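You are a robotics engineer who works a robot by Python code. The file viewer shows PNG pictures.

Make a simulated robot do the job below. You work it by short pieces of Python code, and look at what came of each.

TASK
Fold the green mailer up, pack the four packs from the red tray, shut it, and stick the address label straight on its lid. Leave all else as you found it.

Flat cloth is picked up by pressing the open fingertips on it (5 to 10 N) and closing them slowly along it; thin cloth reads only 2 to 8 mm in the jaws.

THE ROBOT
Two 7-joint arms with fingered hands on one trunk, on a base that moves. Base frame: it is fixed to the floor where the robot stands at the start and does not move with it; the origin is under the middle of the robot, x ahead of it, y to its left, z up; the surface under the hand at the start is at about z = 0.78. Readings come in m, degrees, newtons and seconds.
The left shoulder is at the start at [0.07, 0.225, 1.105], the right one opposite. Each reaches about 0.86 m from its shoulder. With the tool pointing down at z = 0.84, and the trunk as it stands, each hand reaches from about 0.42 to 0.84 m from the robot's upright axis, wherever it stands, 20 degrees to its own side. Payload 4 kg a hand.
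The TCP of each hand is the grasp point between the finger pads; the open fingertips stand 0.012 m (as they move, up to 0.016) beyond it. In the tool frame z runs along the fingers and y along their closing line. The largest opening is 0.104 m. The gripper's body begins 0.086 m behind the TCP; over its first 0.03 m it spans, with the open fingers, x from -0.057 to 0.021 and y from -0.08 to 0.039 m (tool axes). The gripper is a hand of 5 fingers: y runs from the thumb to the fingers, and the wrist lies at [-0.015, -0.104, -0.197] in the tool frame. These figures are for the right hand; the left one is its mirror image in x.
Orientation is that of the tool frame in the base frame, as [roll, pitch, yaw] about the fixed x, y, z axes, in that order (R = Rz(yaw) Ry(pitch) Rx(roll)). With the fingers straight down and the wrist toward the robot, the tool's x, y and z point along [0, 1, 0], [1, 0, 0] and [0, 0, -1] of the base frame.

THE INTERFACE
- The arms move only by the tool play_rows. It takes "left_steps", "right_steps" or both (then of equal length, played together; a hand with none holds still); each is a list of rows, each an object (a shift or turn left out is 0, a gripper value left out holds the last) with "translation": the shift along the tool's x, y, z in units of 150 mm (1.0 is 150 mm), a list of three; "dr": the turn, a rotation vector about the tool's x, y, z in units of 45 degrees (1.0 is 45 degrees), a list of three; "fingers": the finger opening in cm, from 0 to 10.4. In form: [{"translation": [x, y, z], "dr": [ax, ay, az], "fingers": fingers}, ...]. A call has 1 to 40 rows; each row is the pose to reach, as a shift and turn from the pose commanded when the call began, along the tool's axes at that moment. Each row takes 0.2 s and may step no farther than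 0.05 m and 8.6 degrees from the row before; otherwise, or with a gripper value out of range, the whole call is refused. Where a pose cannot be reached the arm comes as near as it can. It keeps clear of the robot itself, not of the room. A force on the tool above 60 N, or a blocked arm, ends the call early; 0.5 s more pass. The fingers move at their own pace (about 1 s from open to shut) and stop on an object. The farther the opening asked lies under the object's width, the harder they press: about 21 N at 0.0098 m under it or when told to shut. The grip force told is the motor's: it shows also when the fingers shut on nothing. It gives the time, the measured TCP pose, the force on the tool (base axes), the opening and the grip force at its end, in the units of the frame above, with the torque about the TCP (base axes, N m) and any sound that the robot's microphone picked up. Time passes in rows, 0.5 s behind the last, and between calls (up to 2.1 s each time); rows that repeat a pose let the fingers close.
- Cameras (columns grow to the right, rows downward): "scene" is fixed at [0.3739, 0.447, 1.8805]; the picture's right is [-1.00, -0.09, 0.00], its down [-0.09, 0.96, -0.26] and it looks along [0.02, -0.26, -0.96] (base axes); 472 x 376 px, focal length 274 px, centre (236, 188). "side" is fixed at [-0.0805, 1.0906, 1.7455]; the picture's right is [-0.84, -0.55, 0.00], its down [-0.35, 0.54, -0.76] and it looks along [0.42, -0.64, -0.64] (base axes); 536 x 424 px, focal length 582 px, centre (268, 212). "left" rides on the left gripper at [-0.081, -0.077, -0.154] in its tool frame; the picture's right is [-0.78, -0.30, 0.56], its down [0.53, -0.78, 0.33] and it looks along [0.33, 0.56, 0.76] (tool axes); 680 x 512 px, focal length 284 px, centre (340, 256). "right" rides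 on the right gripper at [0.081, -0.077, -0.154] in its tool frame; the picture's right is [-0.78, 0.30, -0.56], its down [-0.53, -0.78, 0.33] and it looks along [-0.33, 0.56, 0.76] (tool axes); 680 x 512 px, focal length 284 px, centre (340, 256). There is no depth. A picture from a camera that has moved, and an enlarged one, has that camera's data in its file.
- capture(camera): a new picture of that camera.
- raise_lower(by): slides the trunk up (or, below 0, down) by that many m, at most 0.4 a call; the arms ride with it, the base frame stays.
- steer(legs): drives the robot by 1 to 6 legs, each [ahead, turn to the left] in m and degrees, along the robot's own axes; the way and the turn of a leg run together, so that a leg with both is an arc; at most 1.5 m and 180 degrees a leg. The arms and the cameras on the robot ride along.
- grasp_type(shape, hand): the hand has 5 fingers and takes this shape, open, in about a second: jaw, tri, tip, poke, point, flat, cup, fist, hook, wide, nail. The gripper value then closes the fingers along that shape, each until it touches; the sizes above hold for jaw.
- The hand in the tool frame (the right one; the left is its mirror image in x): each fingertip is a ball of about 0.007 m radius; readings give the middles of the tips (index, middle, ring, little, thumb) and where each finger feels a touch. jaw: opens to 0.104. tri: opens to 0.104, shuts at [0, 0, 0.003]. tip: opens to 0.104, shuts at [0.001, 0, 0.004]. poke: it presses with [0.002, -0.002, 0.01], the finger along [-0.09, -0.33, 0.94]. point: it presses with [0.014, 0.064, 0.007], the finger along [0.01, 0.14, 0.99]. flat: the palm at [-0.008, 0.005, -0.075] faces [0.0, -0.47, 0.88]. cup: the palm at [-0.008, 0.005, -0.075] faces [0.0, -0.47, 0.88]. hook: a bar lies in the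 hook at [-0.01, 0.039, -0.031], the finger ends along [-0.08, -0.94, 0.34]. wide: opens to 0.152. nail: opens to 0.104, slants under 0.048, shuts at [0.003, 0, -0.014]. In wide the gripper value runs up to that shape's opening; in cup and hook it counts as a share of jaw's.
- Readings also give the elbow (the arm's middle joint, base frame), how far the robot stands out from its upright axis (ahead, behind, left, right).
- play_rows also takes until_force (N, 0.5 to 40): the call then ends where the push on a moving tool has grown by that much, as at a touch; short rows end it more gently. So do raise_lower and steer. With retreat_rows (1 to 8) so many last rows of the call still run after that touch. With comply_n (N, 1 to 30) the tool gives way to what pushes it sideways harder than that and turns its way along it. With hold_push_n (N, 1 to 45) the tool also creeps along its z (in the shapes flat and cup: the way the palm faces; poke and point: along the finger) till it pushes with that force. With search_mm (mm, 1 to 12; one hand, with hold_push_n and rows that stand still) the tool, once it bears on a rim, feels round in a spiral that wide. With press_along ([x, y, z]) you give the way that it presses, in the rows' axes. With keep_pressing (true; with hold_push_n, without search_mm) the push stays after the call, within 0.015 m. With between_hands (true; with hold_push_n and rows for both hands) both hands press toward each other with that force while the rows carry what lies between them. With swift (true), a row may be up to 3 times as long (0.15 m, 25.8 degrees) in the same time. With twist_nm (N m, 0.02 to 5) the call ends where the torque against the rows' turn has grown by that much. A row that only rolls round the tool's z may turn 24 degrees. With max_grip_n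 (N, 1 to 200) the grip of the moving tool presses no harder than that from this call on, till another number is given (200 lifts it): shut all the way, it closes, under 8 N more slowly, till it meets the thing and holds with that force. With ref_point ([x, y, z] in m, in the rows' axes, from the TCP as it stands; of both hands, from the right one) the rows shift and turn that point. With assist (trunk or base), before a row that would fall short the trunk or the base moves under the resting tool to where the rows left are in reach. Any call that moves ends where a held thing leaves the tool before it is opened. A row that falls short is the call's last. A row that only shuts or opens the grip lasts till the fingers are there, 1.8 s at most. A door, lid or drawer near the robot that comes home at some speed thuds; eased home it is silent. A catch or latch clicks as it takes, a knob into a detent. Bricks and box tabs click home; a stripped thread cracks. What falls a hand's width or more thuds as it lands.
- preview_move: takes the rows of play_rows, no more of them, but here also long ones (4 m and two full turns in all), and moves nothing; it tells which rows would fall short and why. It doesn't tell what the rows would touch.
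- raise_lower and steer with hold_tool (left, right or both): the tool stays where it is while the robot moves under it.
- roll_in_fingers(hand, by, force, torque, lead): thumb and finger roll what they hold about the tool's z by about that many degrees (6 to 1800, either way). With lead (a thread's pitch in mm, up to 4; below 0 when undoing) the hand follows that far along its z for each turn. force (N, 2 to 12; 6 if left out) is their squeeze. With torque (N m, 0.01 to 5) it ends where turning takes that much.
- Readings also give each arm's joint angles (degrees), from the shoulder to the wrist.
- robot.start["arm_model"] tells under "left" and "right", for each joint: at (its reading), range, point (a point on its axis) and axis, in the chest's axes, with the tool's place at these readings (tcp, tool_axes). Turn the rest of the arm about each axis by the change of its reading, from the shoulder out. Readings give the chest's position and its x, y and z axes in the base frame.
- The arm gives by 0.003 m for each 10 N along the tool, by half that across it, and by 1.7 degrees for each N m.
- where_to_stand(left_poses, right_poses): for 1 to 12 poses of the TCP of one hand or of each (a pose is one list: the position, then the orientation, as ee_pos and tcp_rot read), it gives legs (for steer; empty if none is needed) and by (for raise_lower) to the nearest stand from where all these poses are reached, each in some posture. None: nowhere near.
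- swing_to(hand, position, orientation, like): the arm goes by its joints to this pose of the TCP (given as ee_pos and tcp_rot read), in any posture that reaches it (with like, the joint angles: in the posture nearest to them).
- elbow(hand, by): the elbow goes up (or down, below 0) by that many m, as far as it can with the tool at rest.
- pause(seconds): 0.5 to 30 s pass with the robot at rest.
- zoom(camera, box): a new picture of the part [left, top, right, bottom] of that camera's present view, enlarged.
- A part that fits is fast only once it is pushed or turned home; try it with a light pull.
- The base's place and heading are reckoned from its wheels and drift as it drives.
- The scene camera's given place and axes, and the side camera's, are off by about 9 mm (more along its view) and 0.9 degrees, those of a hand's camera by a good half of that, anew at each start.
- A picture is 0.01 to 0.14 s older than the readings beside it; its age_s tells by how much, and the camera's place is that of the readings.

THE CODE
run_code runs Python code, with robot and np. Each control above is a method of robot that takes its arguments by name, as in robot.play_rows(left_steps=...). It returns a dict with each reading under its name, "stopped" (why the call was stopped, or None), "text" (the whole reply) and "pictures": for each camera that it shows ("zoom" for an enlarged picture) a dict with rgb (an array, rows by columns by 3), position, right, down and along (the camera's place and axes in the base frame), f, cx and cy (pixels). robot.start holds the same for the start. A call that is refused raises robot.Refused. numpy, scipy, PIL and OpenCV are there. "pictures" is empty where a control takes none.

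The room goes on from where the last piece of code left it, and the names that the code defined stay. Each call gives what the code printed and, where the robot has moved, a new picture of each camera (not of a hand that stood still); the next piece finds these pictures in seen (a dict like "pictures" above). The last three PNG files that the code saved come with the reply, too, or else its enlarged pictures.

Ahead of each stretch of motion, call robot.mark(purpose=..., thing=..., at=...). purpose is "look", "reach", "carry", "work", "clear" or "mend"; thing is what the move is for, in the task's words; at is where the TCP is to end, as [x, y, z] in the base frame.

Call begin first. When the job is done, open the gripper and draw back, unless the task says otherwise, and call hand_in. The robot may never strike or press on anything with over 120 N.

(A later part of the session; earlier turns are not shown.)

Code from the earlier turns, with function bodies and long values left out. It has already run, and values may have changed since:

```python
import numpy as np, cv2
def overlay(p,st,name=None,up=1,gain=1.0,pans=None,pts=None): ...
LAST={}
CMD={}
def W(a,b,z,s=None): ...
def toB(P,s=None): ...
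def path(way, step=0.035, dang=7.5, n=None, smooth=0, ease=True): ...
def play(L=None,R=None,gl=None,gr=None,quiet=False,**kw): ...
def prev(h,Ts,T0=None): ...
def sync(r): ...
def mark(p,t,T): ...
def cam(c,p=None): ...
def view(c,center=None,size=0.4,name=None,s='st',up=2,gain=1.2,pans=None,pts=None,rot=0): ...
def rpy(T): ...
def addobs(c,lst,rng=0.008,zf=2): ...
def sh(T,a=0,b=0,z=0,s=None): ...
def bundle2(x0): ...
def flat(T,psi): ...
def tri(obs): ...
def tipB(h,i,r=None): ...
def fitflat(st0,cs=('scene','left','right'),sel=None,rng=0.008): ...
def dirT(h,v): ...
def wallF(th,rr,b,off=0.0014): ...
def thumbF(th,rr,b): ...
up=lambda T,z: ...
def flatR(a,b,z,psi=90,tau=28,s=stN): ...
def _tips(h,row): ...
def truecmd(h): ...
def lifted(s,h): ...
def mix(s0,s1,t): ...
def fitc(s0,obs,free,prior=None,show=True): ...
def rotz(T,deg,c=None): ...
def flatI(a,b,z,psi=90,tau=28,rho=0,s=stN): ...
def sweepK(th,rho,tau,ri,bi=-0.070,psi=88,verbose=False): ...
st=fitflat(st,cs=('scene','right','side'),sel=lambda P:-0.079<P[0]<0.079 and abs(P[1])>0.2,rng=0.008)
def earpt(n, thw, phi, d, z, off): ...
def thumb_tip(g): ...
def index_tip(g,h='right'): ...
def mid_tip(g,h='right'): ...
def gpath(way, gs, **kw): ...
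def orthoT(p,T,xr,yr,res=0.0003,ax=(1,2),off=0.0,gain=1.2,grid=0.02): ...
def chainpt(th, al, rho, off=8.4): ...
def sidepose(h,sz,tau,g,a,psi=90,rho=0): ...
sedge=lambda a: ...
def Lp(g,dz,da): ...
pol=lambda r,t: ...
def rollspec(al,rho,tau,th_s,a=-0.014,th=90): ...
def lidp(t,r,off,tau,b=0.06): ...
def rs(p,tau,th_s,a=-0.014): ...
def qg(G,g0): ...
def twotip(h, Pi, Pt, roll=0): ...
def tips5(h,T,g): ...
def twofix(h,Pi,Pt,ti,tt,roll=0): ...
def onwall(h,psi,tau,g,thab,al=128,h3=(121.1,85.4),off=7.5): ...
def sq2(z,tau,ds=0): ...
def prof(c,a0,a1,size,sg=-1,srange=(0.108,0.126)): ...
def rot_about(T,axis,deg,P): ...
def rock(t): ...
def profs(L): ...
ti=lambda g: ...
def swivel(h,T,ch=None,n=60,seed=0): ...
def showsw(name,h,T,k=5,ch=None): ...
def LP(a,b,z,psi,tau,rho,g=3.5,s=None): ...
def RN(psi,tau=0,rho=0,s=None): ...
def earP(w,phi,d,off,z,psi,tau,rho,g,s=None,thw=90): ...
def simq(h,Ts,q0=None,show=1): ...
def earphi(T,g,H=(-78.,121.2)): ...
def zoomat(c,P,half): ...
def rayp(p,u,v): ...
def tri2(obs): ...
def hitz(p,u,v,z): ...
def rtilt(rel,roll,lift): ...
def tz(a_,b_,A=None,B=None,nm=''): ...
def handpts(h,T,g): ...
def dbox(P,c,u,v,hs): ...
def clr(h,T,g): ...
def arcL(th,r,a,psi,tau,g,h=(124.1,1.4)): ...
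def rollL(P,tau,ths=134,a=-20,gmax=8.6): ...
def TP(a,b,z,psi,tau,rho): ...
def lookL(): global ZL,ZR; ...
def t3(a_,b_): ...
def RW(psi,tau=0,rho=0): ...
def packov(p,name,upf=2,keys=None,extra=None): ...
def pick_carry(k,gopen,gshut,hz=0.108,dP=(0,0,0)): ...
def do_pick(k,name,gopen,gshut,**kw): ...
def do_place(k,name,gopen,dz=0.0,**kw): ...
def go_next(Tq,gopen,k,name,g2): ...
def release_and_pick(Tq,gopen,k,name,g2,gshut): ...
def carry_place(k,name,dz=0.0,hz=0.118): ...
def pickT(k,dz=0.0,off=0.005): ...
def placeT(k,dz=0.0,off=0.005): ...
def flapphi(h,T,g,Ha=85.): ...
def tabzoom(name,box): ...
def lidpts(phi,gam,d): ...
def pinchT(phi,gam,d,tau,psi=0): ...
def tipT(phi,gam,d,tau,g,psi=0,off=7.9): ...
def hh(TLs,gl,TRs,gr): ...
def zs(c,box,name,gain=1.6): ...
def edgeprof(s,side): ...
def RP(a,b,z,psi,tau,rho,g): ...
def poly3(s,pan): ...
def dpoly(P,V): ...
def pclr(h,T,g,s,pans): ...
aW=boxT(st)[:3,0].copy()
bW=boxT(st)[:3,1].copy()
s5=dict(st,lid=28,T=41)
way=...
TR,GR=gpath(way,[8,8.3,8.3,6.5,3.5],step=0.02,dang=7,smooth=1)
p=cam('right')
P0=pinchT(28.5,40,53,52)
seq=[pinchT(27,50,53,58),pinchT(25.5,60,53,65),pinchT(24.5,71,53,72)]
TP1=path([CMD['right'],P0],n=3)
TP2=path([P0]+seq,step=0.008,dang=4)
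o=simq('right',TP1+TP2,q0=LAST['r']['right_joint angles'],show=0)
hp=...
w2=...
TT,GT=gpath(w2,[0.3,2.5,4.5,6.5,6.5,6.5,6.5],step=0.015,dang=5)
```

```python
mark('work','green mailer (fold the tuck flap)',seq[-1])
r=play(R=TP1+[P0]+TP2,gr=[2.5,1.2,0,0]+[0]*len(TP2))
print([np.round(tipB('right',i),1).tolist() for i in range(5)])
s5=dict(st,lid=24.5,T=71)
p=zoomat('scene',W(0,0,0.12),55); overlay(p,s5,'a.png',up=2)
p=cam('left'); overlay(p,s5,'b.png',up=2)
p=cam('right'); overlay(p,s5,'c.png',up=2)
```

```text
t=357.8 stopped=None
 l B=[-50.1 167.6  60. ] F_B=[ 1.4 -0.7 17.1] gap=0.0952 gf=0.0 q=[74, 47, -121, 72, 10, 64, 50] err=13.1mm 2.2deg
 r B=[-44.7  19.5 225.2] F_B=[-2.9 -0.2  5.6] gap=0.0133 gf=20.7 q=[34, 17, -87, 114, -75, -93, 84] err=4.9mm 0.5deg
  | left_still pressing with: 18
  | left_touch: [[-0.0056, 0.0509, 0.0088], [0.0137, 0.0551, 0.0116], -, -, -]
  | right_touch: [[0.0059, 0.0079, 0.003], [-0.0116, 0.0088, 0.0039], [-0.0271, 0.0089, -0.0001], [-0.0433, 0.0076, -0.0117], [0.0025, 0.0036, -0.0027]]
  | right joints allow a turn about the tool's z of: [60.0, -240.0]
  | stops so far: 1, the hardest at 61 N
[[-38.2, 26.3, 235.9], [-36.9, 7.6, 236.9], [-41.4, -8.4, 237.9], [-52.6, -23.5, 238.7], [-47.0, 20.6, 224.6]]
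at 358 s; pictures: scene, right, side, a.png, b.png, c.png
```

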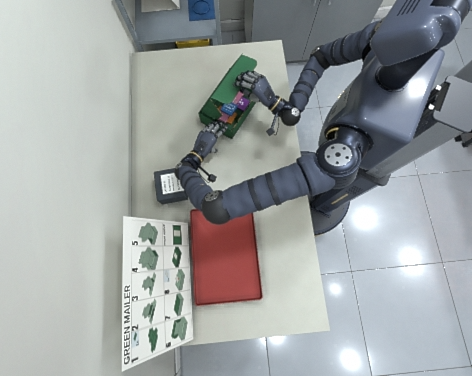

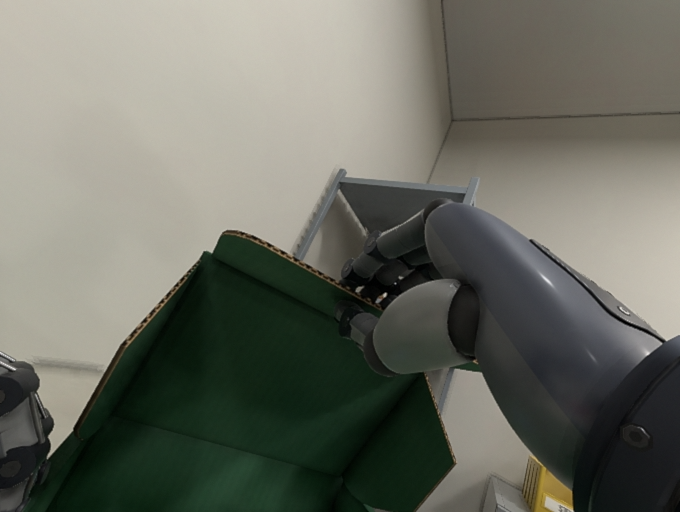

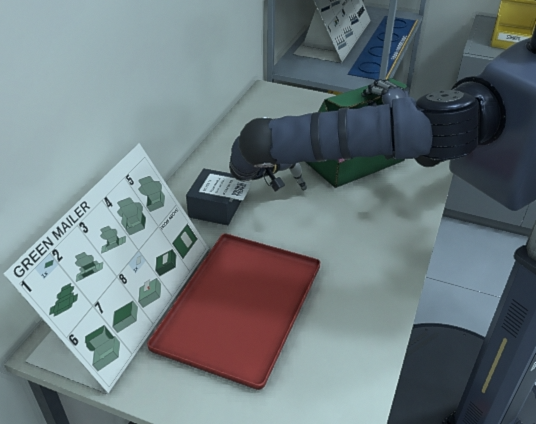

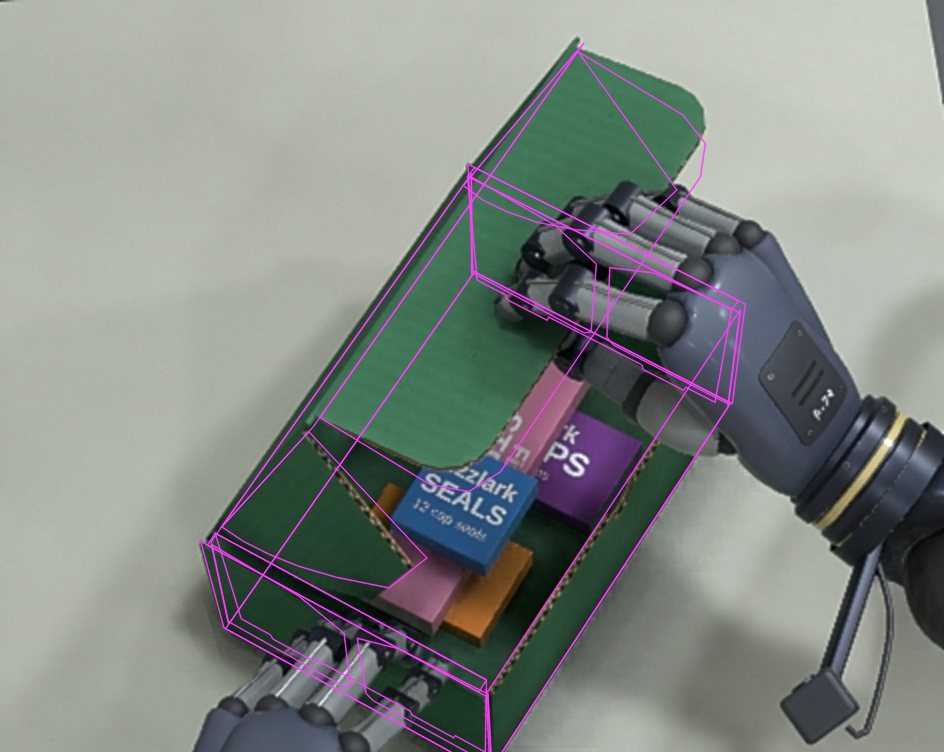

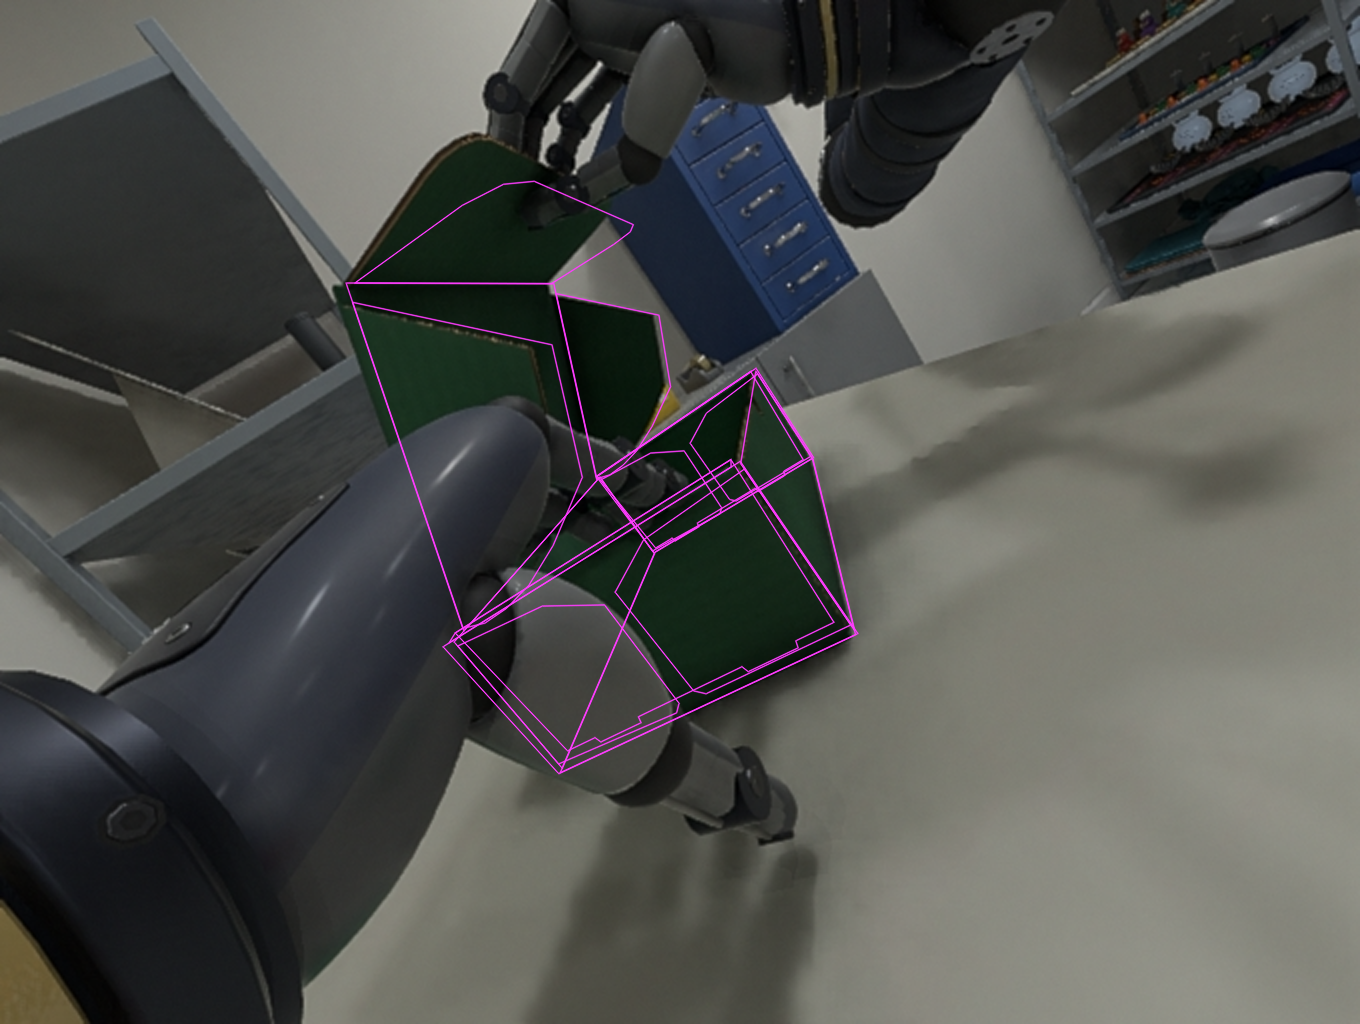

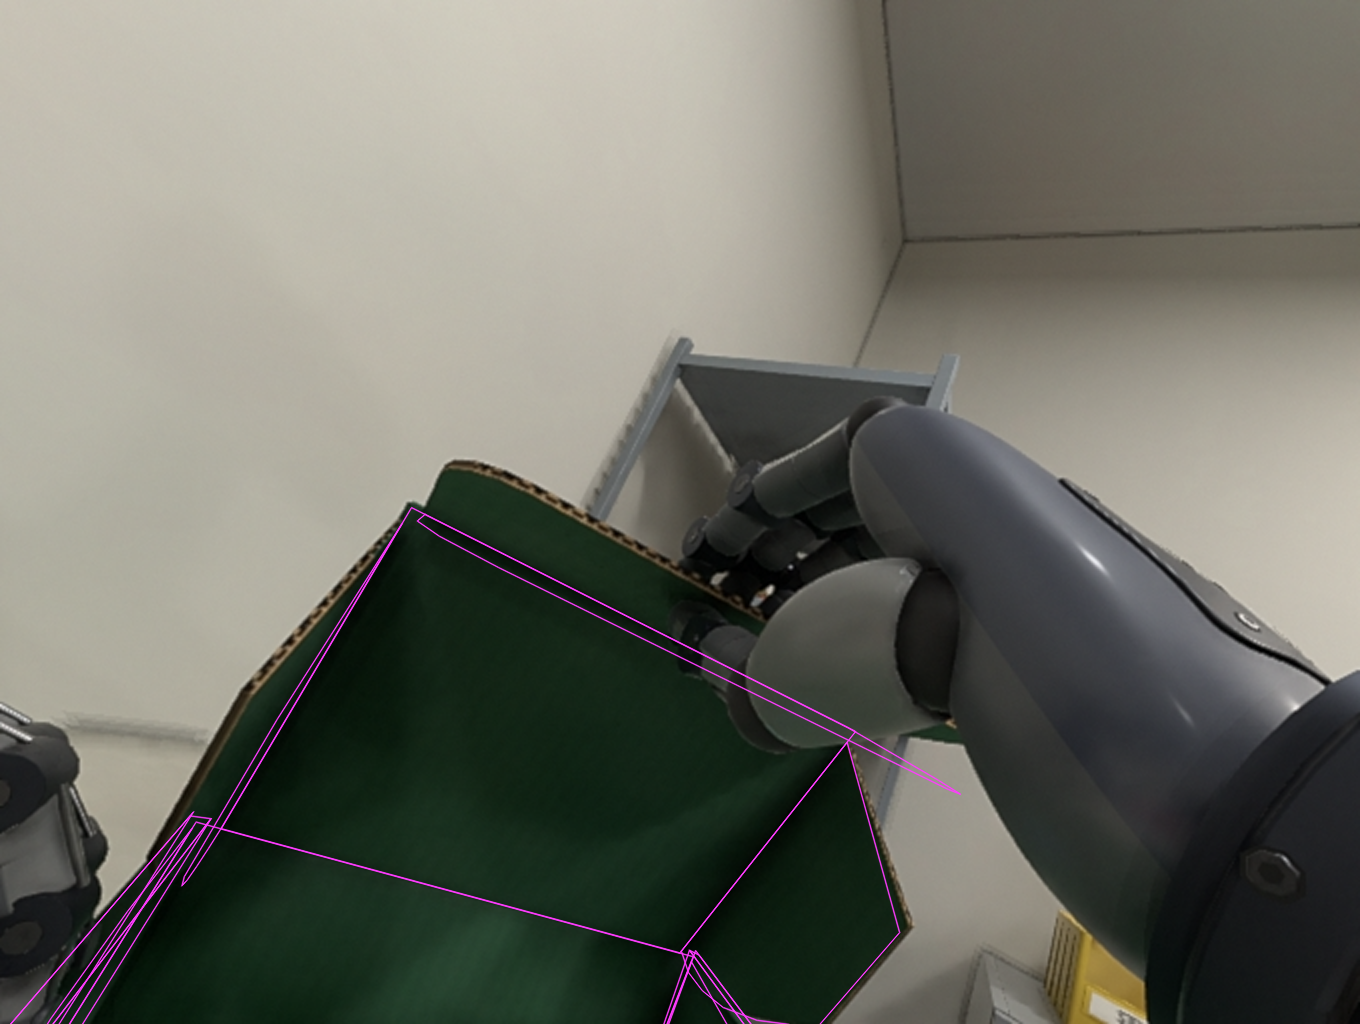

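```python
ZL=cam('left'); ZR=cam('right'); Z1=zoomat('scene',W(0,0,0.12),55)
for z in (ZL,ZR,Z1): z['up']=2
obs=[(ZL,530,349,'dL',(283,186.7)),(ZR,245,688,'dL',(283,186.7)),(Z1,412,566,'dL',(283,186.7)),(ZR,912,927,'dR',(283,-186.7)),(ZL,660,316,'dR',(283,-186.7)),(ZR,411,504,'lid',(316.8,112.2)),(Z1,577,40,'lid',(316.8,-112.2)),(ZL,551,286,'lid',(316.8,-112.2))]
s6=fitc(dict(s5,T=58),obs,['lid','dL','dR'])
overlay(ZL,s6,'b.png',up=2,gain=1.5)
p=zoomat('scene',W(0.04,0.11,0.11),22); overlay(p,s6,'a.png',up=2,gain=1.8,pans=[])
p=zoomat('right',W(0.03,0.11,0.12),130); overlay(p,s6,'c.png',up=2,gain=2.2,pans=[])
```

```text
{'lid': (23.2, 0.3), 'dL': (84.0, 0.9), 'dR': (80.8, 2.1)} res mm [1.  1.9 1.7 0.3 3.3 2.6 1.2 1.4]
Traceback (most recent call last):
  File "code191", line 7, in <module>
    p=zoomat('right',W(0.03,0.11,0.12),130); overlay(p,s6,'c.png',up=2,gain=2.2,pans=[])
  File "code127", line 10, in zoomat
    z=robot.zoom(camera=c,box=box)['pictures']['zoom']
      ~~~~~~~~~~^^^^^^^^^^^^^^^^^^
Refused: -2 is not a number from 0 to 680
at 358 s; pictures: b.png, a.png
```

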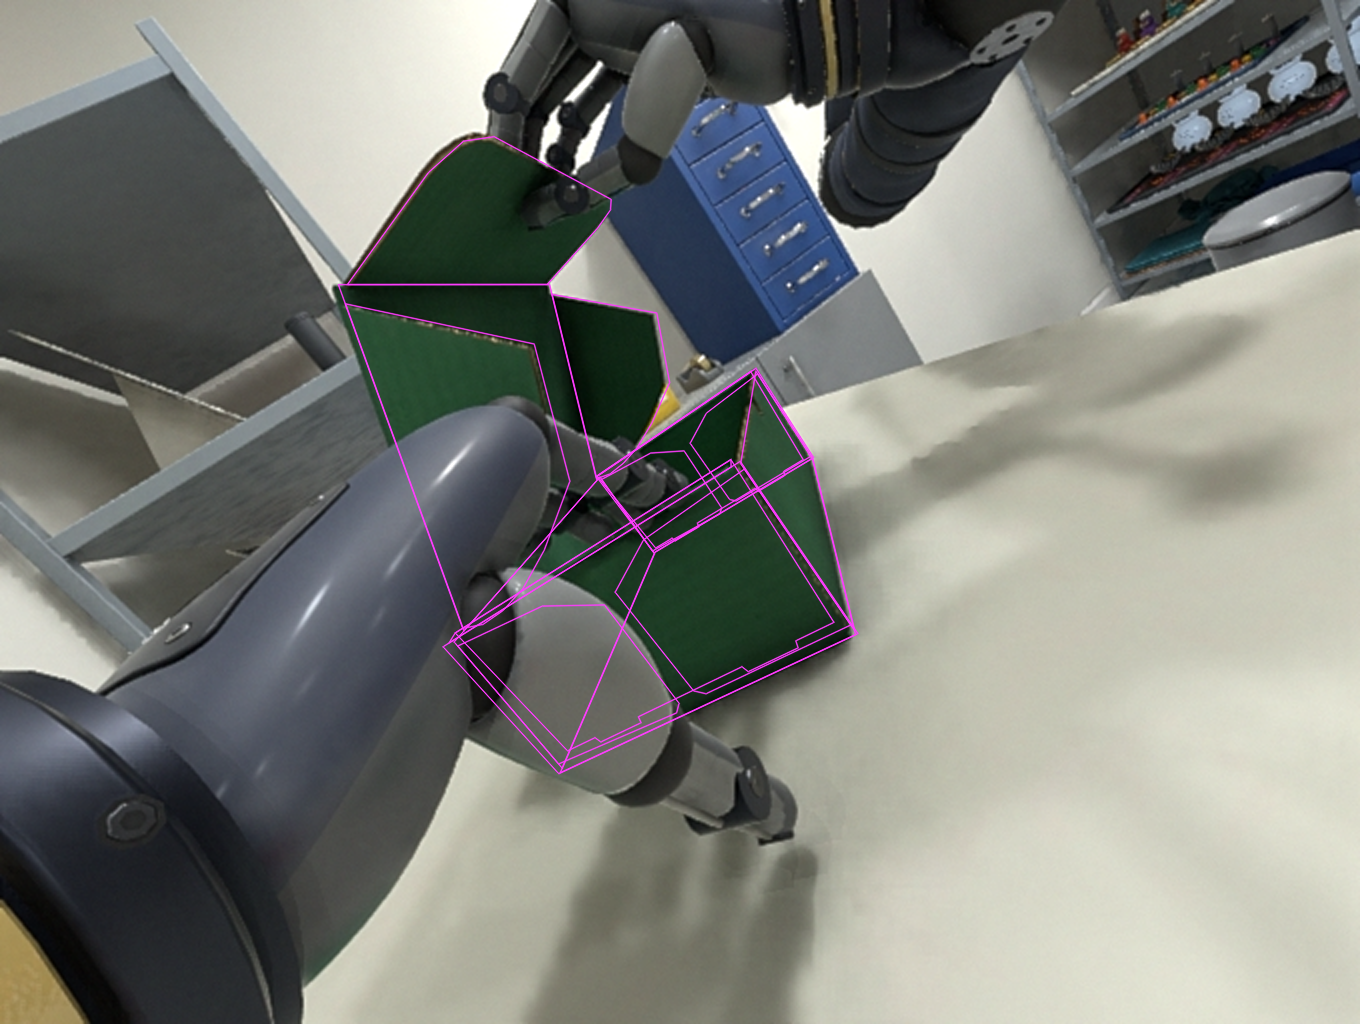

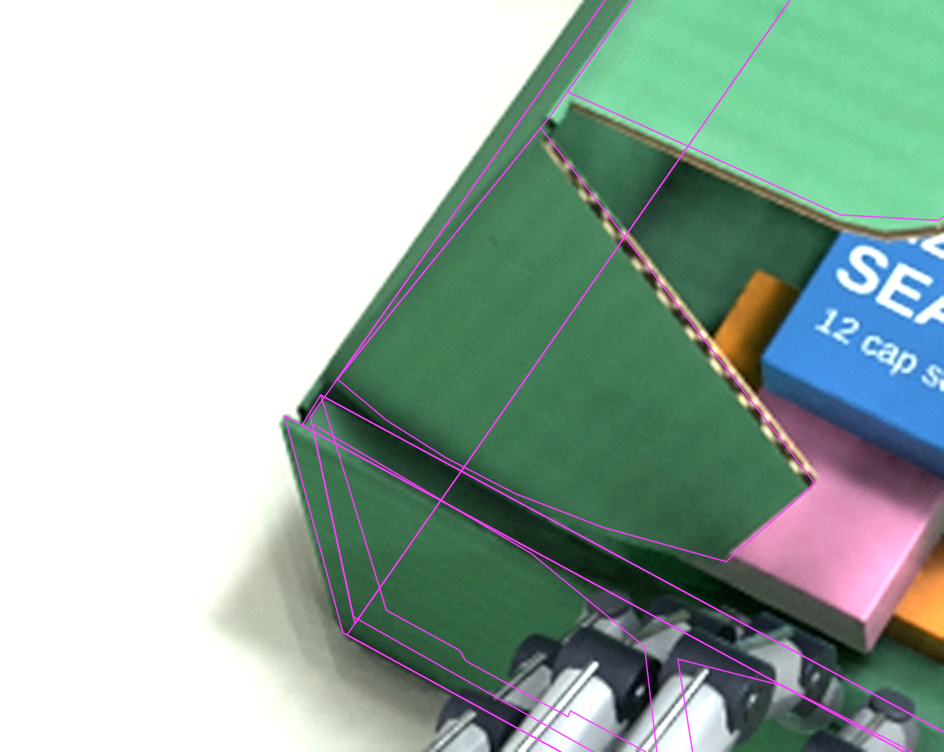

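```python
C0=CMD['right'].copy()
def shm(T,a,z,b=0): 
    T=T.copy(); T[:3,3]+=aW*a/1000+bW*b/1000+np.array([0,0,z/1000]); return T
w=[C0,shm(C0,-11,-14),shm(C0,-12,-31)]
TT=path(w,step=0.008,smooth=1)
print(len(TT),prev('right',TT))
mark('work','green mailer (fold the tuck flap)',TT[-1])
r=play(R=TT,gr=0,until_force=10)
print([np.round(tipB('right',i),1).tolist() for i in range(5)])
s5=dict(st,lid=29,T=75)
ZL=cam('left'); ZR=cam('right'); Z1=zoomat('scene',W(0,0,0.12),55)
for z in (ZL,ZR,Z1): z['up']=2
overlay(Z1,s5,'a.png',up=2); overlay(ZL,s5,'b.png',up=2,gain=1.4); overlay(ZR,s5,'c.png',up=2,gain=1.4)
```

```text
6 every row is in reach
right fingertips at the last pose, as now bent (base frame): [[0.437, -0.156, 0.981], [0.43, -0.173, 0.982], [0.42, -0.186, 0.983], [0.403, -0.195, 0.984], [0.427, -0.158, 0.97]]
t=359.8 stopped=None
 l B=[-49.6 168.7  57.6] F_B=[ 0.3  1.2 16.7] gap=0.0955 gf=0.1 q=[74, 47, -121, 72, 10, 64, 50] err=10.7mm 2.3deg
 r B=[-56.8  19.3 194.9] F_B=[-5.1 -1.1  8.7] gap=0.0131 gf=21.0 q=[31, 16, -90, 110, -79, -95, 88] err=5.6mm 1.2deg
  | left_still pressing with: 18
  | left_touch: [[-0.0049, 0.0546, 0.0089], [0.0141, 0.0552, 0.0107], -, -, -]
  | right_touch: [[0.0047, 0.0093, 0.0046], [-0.015, 0.013, 0.0103], [-0.0283, 0.0087, 0.0027], -, [0.0013, -0.0011, -0.0049]]
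  | right joints allow a turn about the tool's z of: [70.0, -240.0]
  | stops so far: 1, the hardest at 61 N
[[-50.4, 23.3, 205.5], [-50.0, 8.4, 208.0], [-53.9, -8.0, 207.0], [-65.4, -24.4, 210.1], [-58.1, 20.0, 191.3]]
at 360 s; pictures: scene, right, side, a.png, b.png, c.png
```

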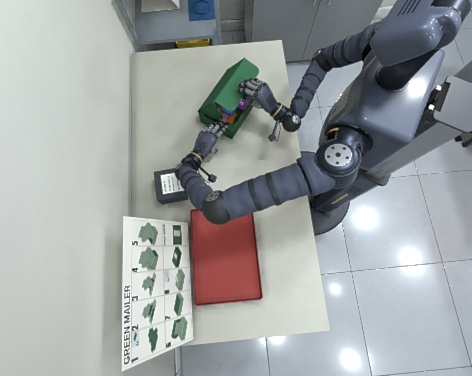

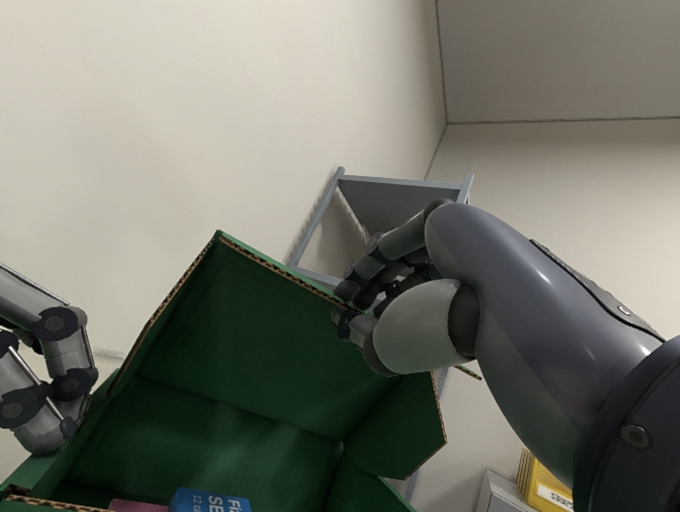

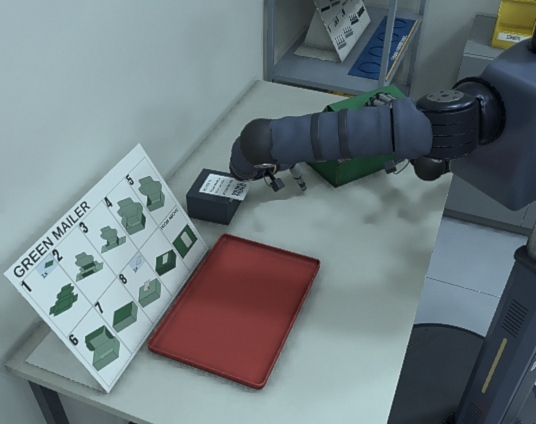

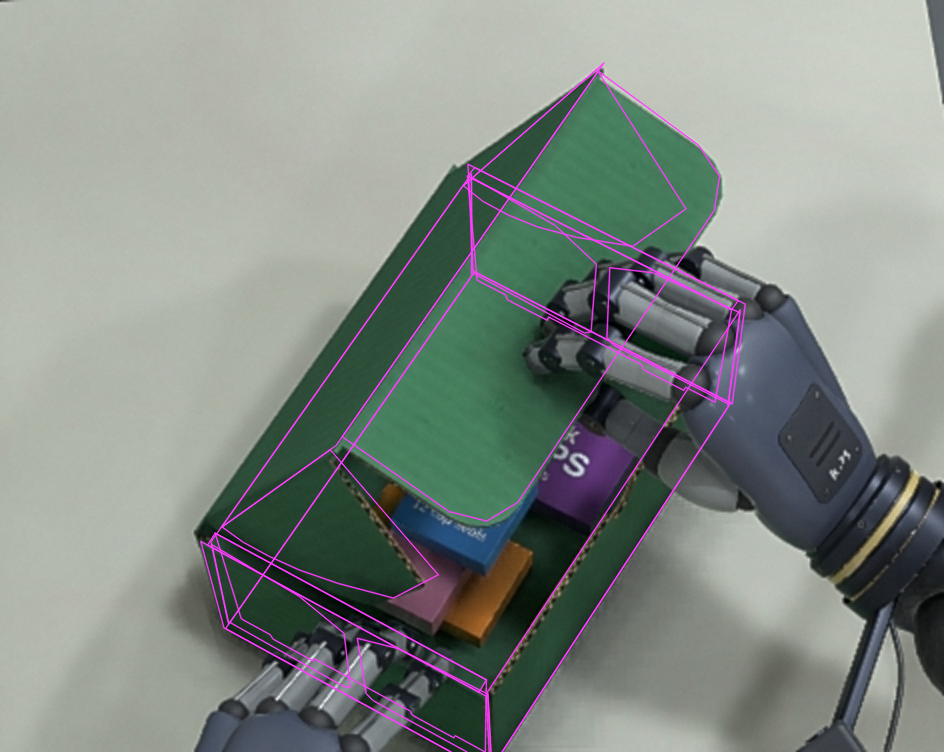

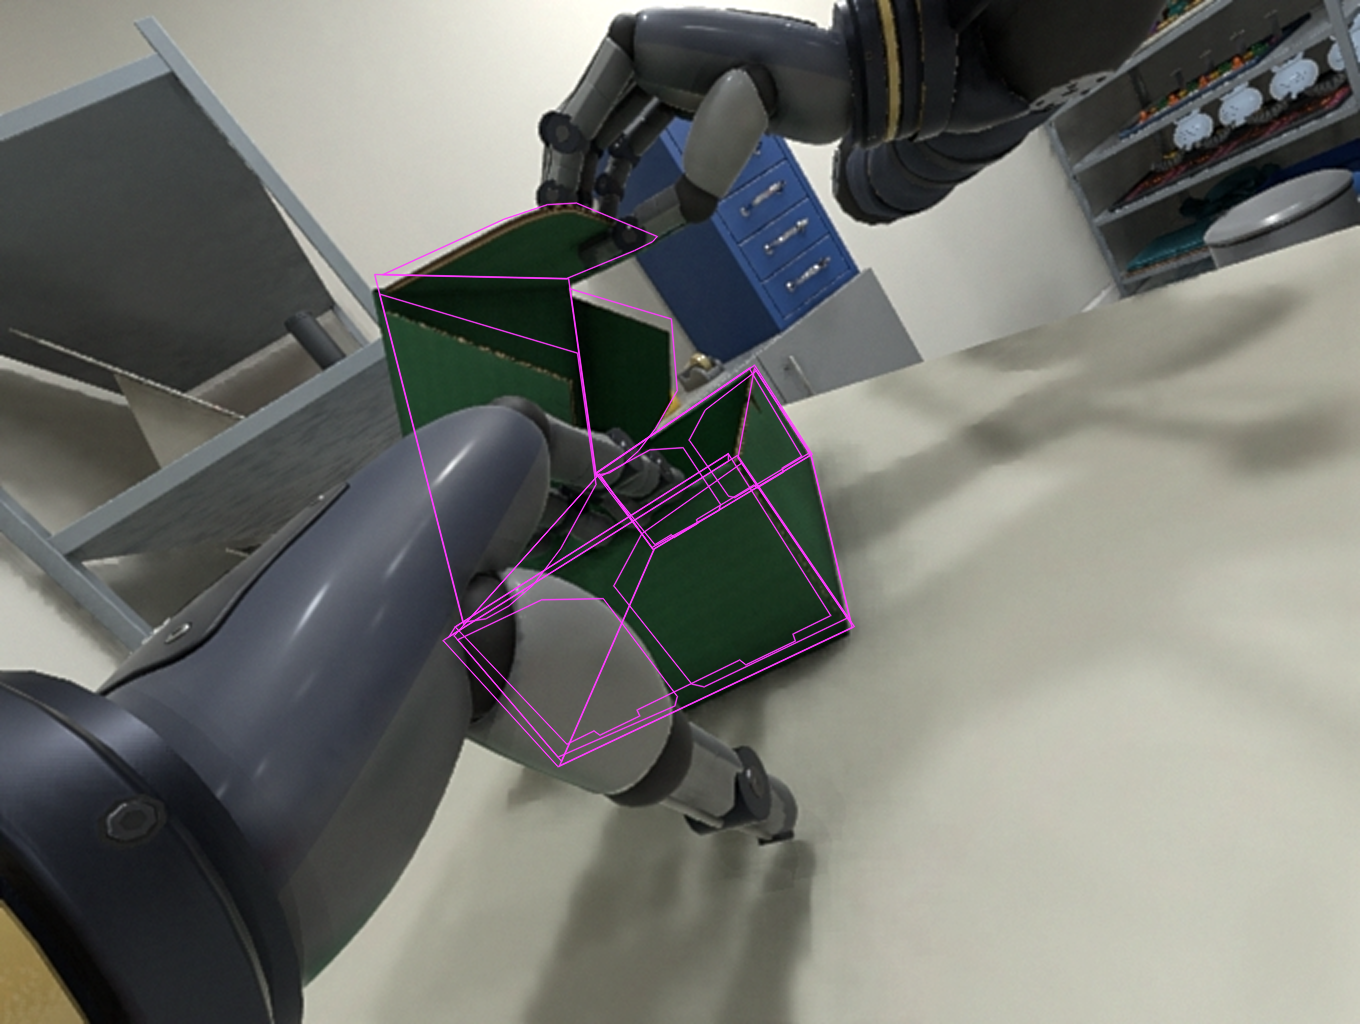

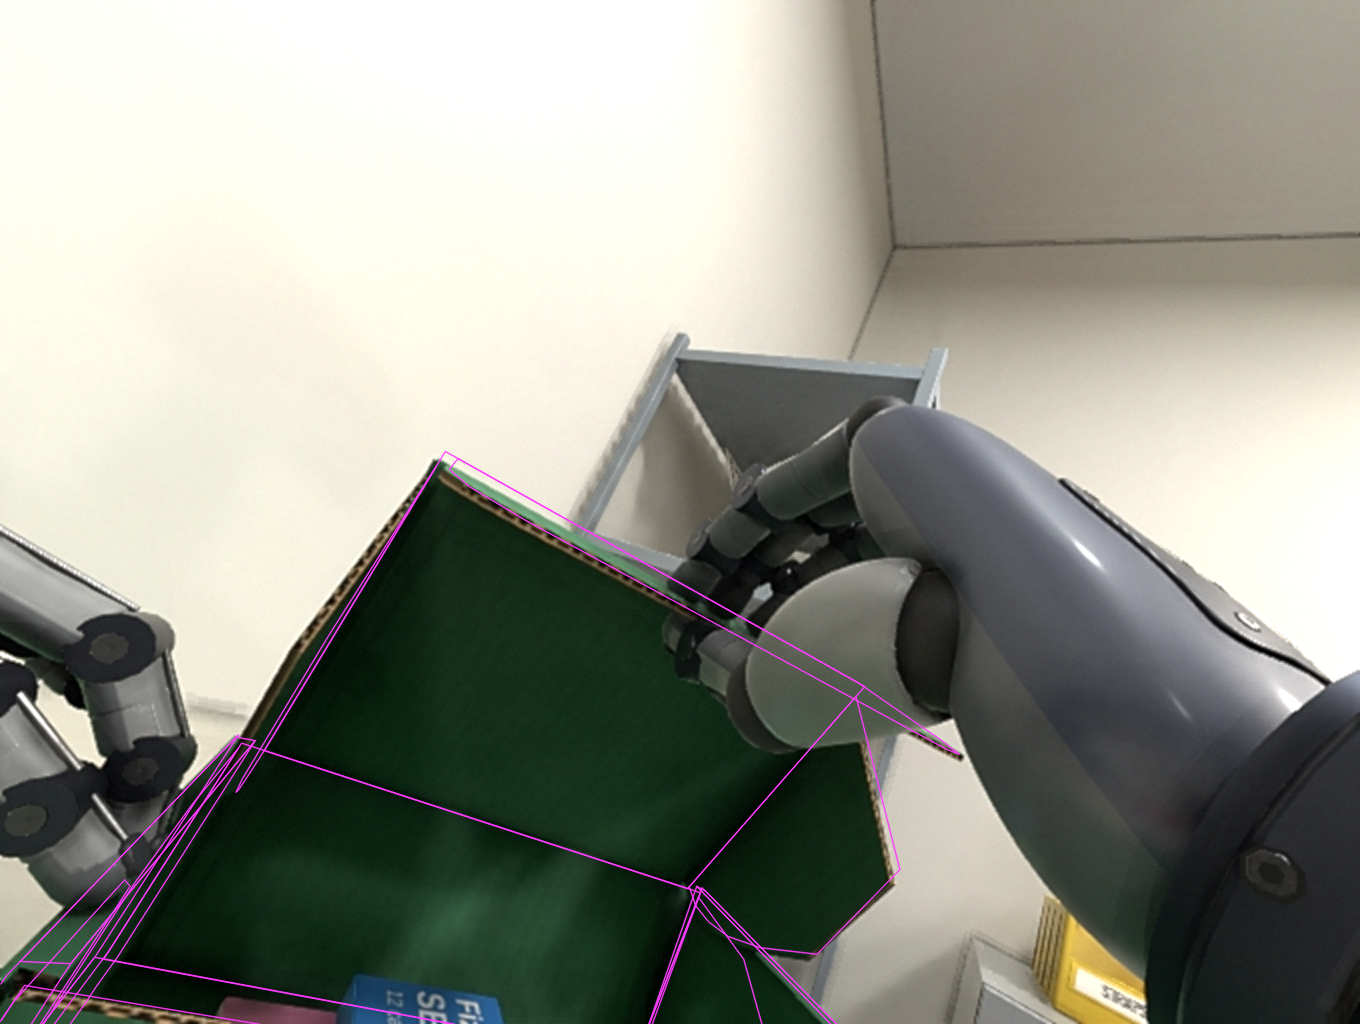

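```python
print(LAST['r']['text'][:1500])
obs=[(ZL,572,381,'dL',(283,186.7)),(Z1,421,588,'dL',(283,186.7)),(ZR,893,882,'dR',(283,-186.7)),(ZR,812,957,'dR',(230.4,-186.7)),(ZL,669,331,'dR',(283,-186.7)),(ZR,437,462,'lid',(316.8,112.2)),(Z1,601,68,'lid',(316.8,-112.2)),(ZL,375,292,'lid',(316.8,112.2)),(Z1,455,167,'lid',(162.4,-112.2)),(Z1,203,527,'lid',(162.4,112.2))]
s6=fitc(dict(s5,T=72),obs,['lid','dL','dR','K'])
overlay(ZL,s6,'b.png',up=2,gain=1.5)
p=zoomat('scene',W(0.04,0.11,0.11),22); overlay(p,s6,'a.png',up=2,gain=1.8,pans=[])
zs('right',[0,300,240,480],'c.png',2.2)
```

```text
clock: 359.8
left_ee_pos: [0.496, -0.0269, 0.8376]
left_tcp_rot: [138.9, 3.0, -24.9]
left_contact_force: [0.8, 0.9, 16.7]
left_still pressing with: 18
left_ft_torque: [-0.86, 0.18, 0.08]
left_finger_gap: 0.0955
left_finger_force: 0.1
left_shape: jaw
left_fingertips: [[-0.0064, 0.0558, 0.0038], [0.0106, 0.0553, 0.0045], [0.0263, 0.0561, 0.0002], [0.0426, 0.0538, -0.018], [-0.0001, -0.0566, 0.0025]]
left_touch: [[-0.0049, 0.0546, 0.0089], [0.0141, 0.0552, 0.0107], -, -, -]
left_joint angles: [73.9, 46.6, -121.0, 72.2, 10.0, 64.5, 50.1]
left_elbow: [0.4428, 0.3128, 1.1272]
right_ee_pos: [0.4262, -0.1591, 0.9749]
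right_tcp_rot: [106.8, -2.8, 64.7]
right_contact_force: [-5.1, 1.2, 8.7]
right_ft_torque: [-0.29, -0.31, -0.12]
right_finger_gap: 0.0131
right_finger_force: 21.0
right_shape: jaw
right_fingertips: [[0.0045, 0.0118, 0.0031], [-0.0103, 0.015, 0.0026], [-0.0267, 0.0137, -0.001], [-0.043, 0.0141, -0.0131], [0.0005, -0.0038, -0.0002]]
right_touch: [[0.0047, 0.0093, 0.0046], [-0.015, 0.013, 0.0103], [-0.0283, 0.0087, 0.0027], -, [0.0013, -0.0011, -0.0049]]
right_joint angles: [31.2, 16.5, -89.9, 110.3, -79.1, -94.9, 87.6]
right_elbow: [0.1099, -0.3671, 0.9331]
right joints allow a turn about the tool's z of: [70.0, -240.0]
trunk travel left (down, up): [-0.701, 0.239]
robot x, y, heading: [-0.0014, 0.0004, -21.7]
stands out: [0.556, 0.27, 0.528, 0.353]
chest position: [-0.0037, 0.0004, 1.2048]
chest axes: [[0.9293, -0.3693, 0.0031], [0.3693, 0.9293, 0.0004], [-0.003, 0.0008, 1
{'lid': (35.9, 0.9), 'dL': (86.1, 1.5), 'dR': (85.0, 1.6), 'K': (87.2, 0.7)} res mm [1.3 1.2 0.1 0.4 1.1 1.6 1.8 2.3 8.6 4.4]
at 360 s; pictures: b.png, a.png, c.png
```

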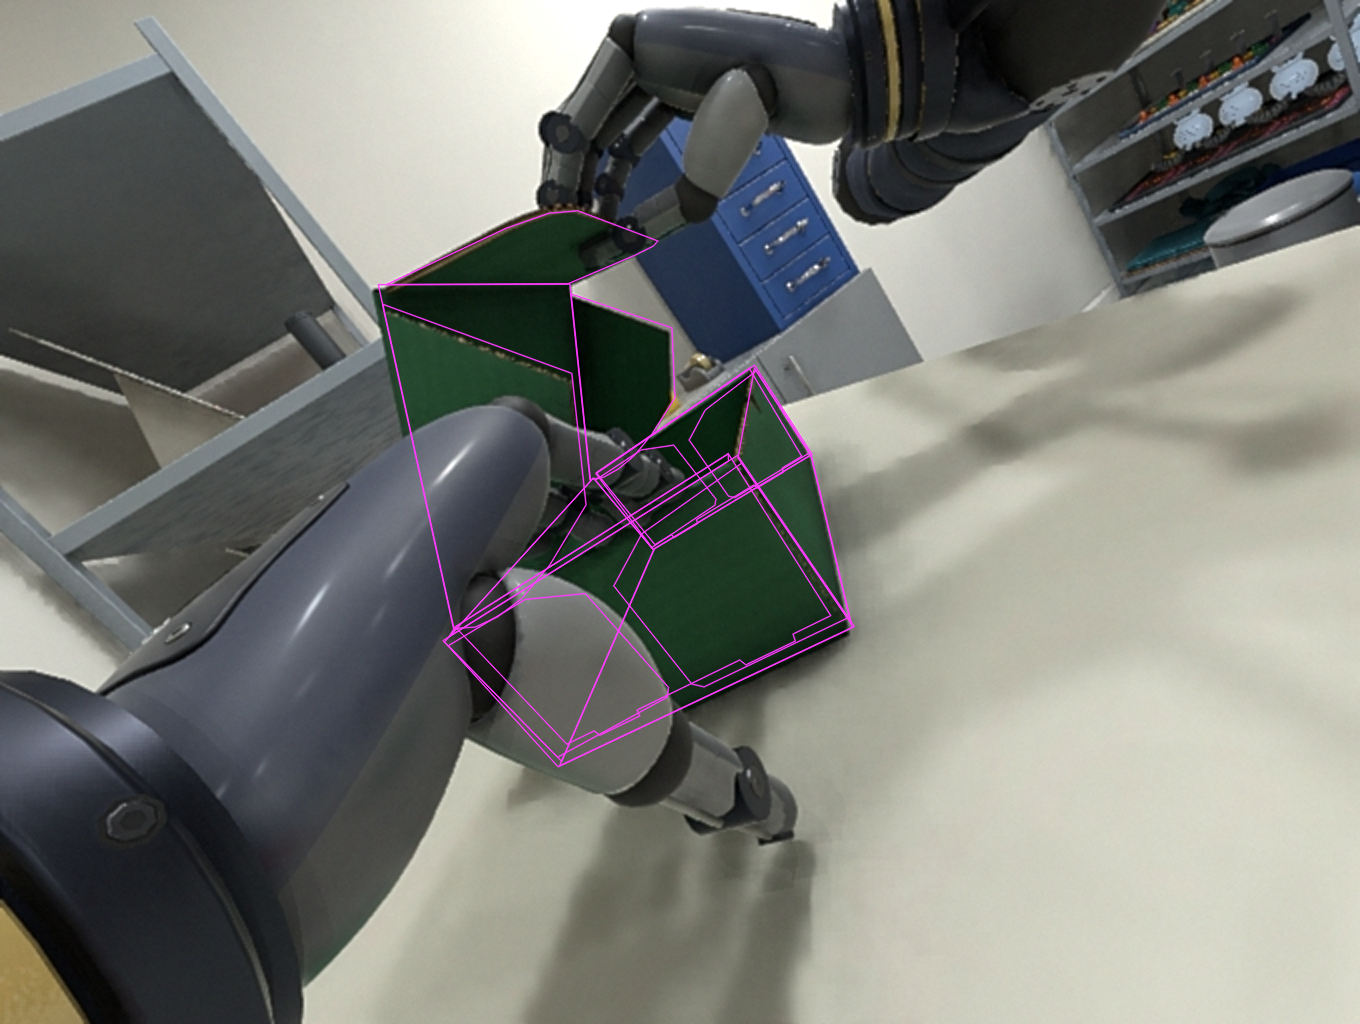

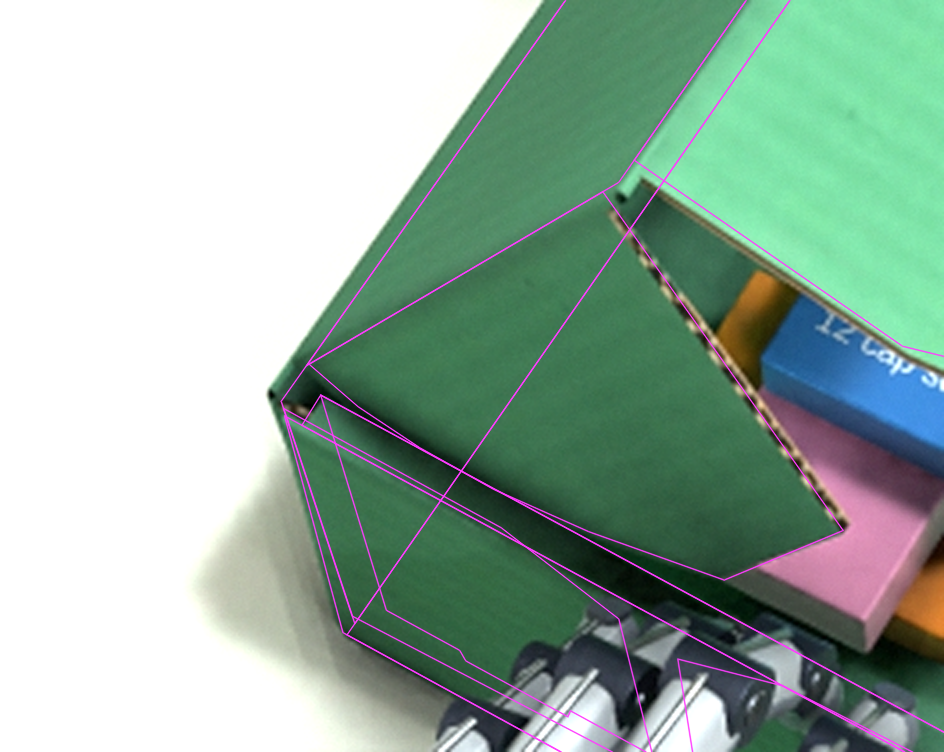

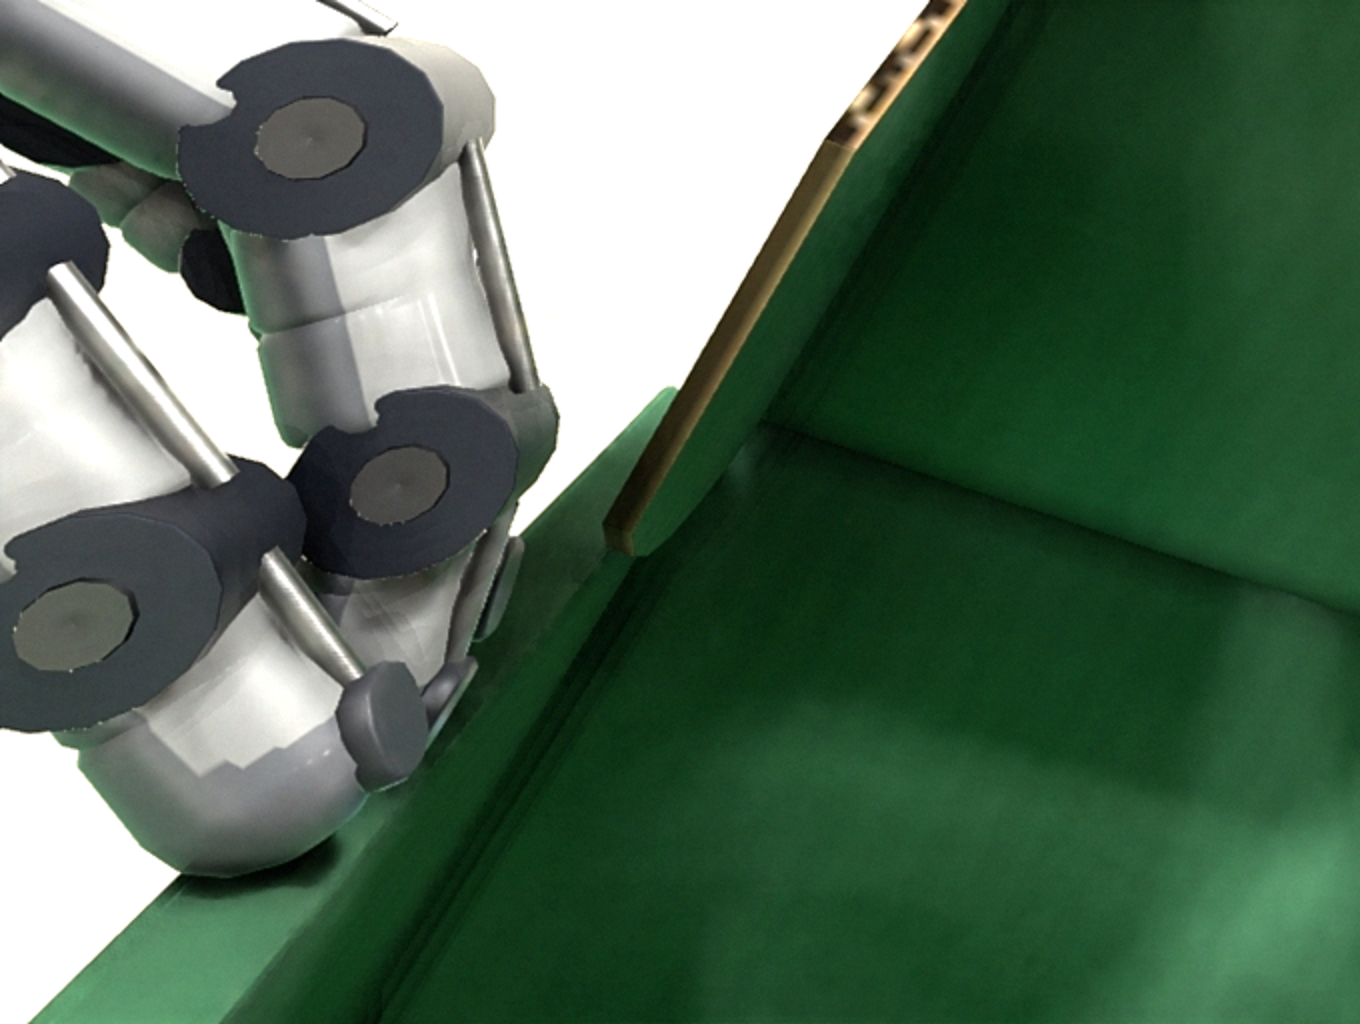

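```python
H0=np.array([83.,84.2])
spec=[(33.5,77,50,70,2.5),(36,84,48.5,65,4.5),(42,91,46.5,58,6.5),(50,98,44,51,6.5),(56,103,42.5,47,6.5)]
w=[CMD['right']]+[tipT(f,g_,d,t,g,off=3.0) for f,g_,d,t,g in spec]
gs=[0.3]+[s[4] for s in spec]
TT,GT=gpath(w,gs,step=0.011,dang=4,smooth=0)
for T,g in zip(TT,GT): print(round(g,1),tips5('right',T,g)[0],tips5('right',T,g)[4])
print(tips5('right',CMD['right'],0.3)[0])
print(prev('right',TT))
for sp,T in zip(spec,w[1:]):
    H1,P,tip,n=lidpts(*sp[:3]); print(np.round(H1),np.round(tip),clr('right',T,sp[4]))
```

```text
1.5 [-49, 26, 198] [-60, 21, 170]
3.0 [-51, 26, 196] [-68, 22, 154]
4.0 [-51, 26, 190] [-74, 23, 140]
4.9 [-53, 26, 184] [-82, 23, 127]
5.6 [-55, 26, 177] [-90, 23, 115]
6.4 [-56, 26, 171] [-98, 23, 104]
6.5 [-58, 26, 161] [-105, 23, 95]
6.5 [-61, 26, 150] [-111, 23, 87]
6.5 [-62, 26, 138] [-116, 23, 79]
6.5 [-63, 26, 132] [-118, 23, 74]
[-48, 26, 197]
every row is in reach
right fingertips at the last pose, as now bent (base frame): [[0.406, -0.142, 0.892], [0.401, -0.158, 0.894], [0.391, -0.171, 0.895], [0.376, -0.182, 0.902], [0.392, -0.14, 0.883]]
[ -2. 213.] [-74. 186.] [313, 335, 441, 104]
[ -8. 209.] [-74. 171.] [317, 337, 442, 104]
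[-20. 199.] [-76. 147.] [325, 339, 445, 94]
[-35. 183.] [-76. 119.] [330, 343, 448, 80]
[-45. 171.] [-72.  99.] [330, 345, 449, 68]
at 360 s; pictures: scene, side
```

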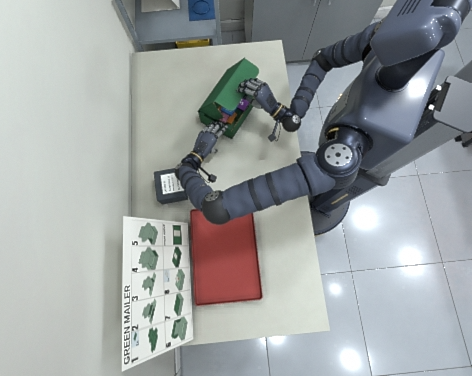

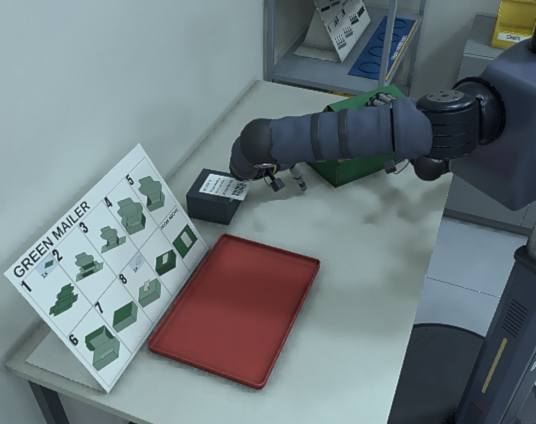

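```python
TT,GT=gpath(w,gs,step=0.009,dang=3.2,smooth=0)
mark('work','green mailer (shut the lid, tuck the flap)',TT[-1])
r=play(R=TT,gr=GT)
print([np.round(tipB('right',i),1).tolist() for i in range(5)], r['right_ft_torque'])
s5=dict(st,K=87.5,lid=58.5,T=103)
ZL=cam('left'); ZR=cam('right'); Z1=zoomat('scene',W(0,0,0.12),55)
for z in (ZL,ZR,Z1): z['up']=2
overlay(Z1,s5,'a.png',up=2); overlay(ZL,s5,'b.png',up=2,gain=1.4); overlay(ZR,s5,'c.png',up=2,gain=1.4)
```

```text
t=362.7 stopped=None
 l B=[-49.6 168.5  57.5] F_B=[ 0.6  0.7 17.4] gap=0.0949 gf=0.2 q=[74, 46, -121, 72, 10, 65, 50] err=10.6mm 2.7deg
 r B=[-93.2  22.3 106.6] F_B=[-4.8  0.1  3.8] gap=0.0647 gf=0.1 q=[24, 17, -87, 115, -60, -95, 85] err=1.5mm 0.9deg
  | left_still pressing with: 18
  | left_touch: [[-0.006, 0.0526, 0.0085], [0.0141, 0.0554, 0.0096], -, -, -]
  | right_touch: [[0.0087, 0.0427, 0.012], [-0.0107, 0.0406, 0.0128], -, -, -]
  | right joints allow a turn about the tool's z of: [60.0, -220.0]
  | stops so far: 1, the hardest at 61 N
[[-63.8, 26.8, 133.8], [-62.8, 9.1, 132.8], [-65.4, -7.3, 136.0], [-74.2, -21.2, 143.4], [-118.9, 24.1, 74.7]] [-0.11, -0.18, 0.03]
at 363 s; pictures: scene, right, side, a.png, b.png, c.png
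```

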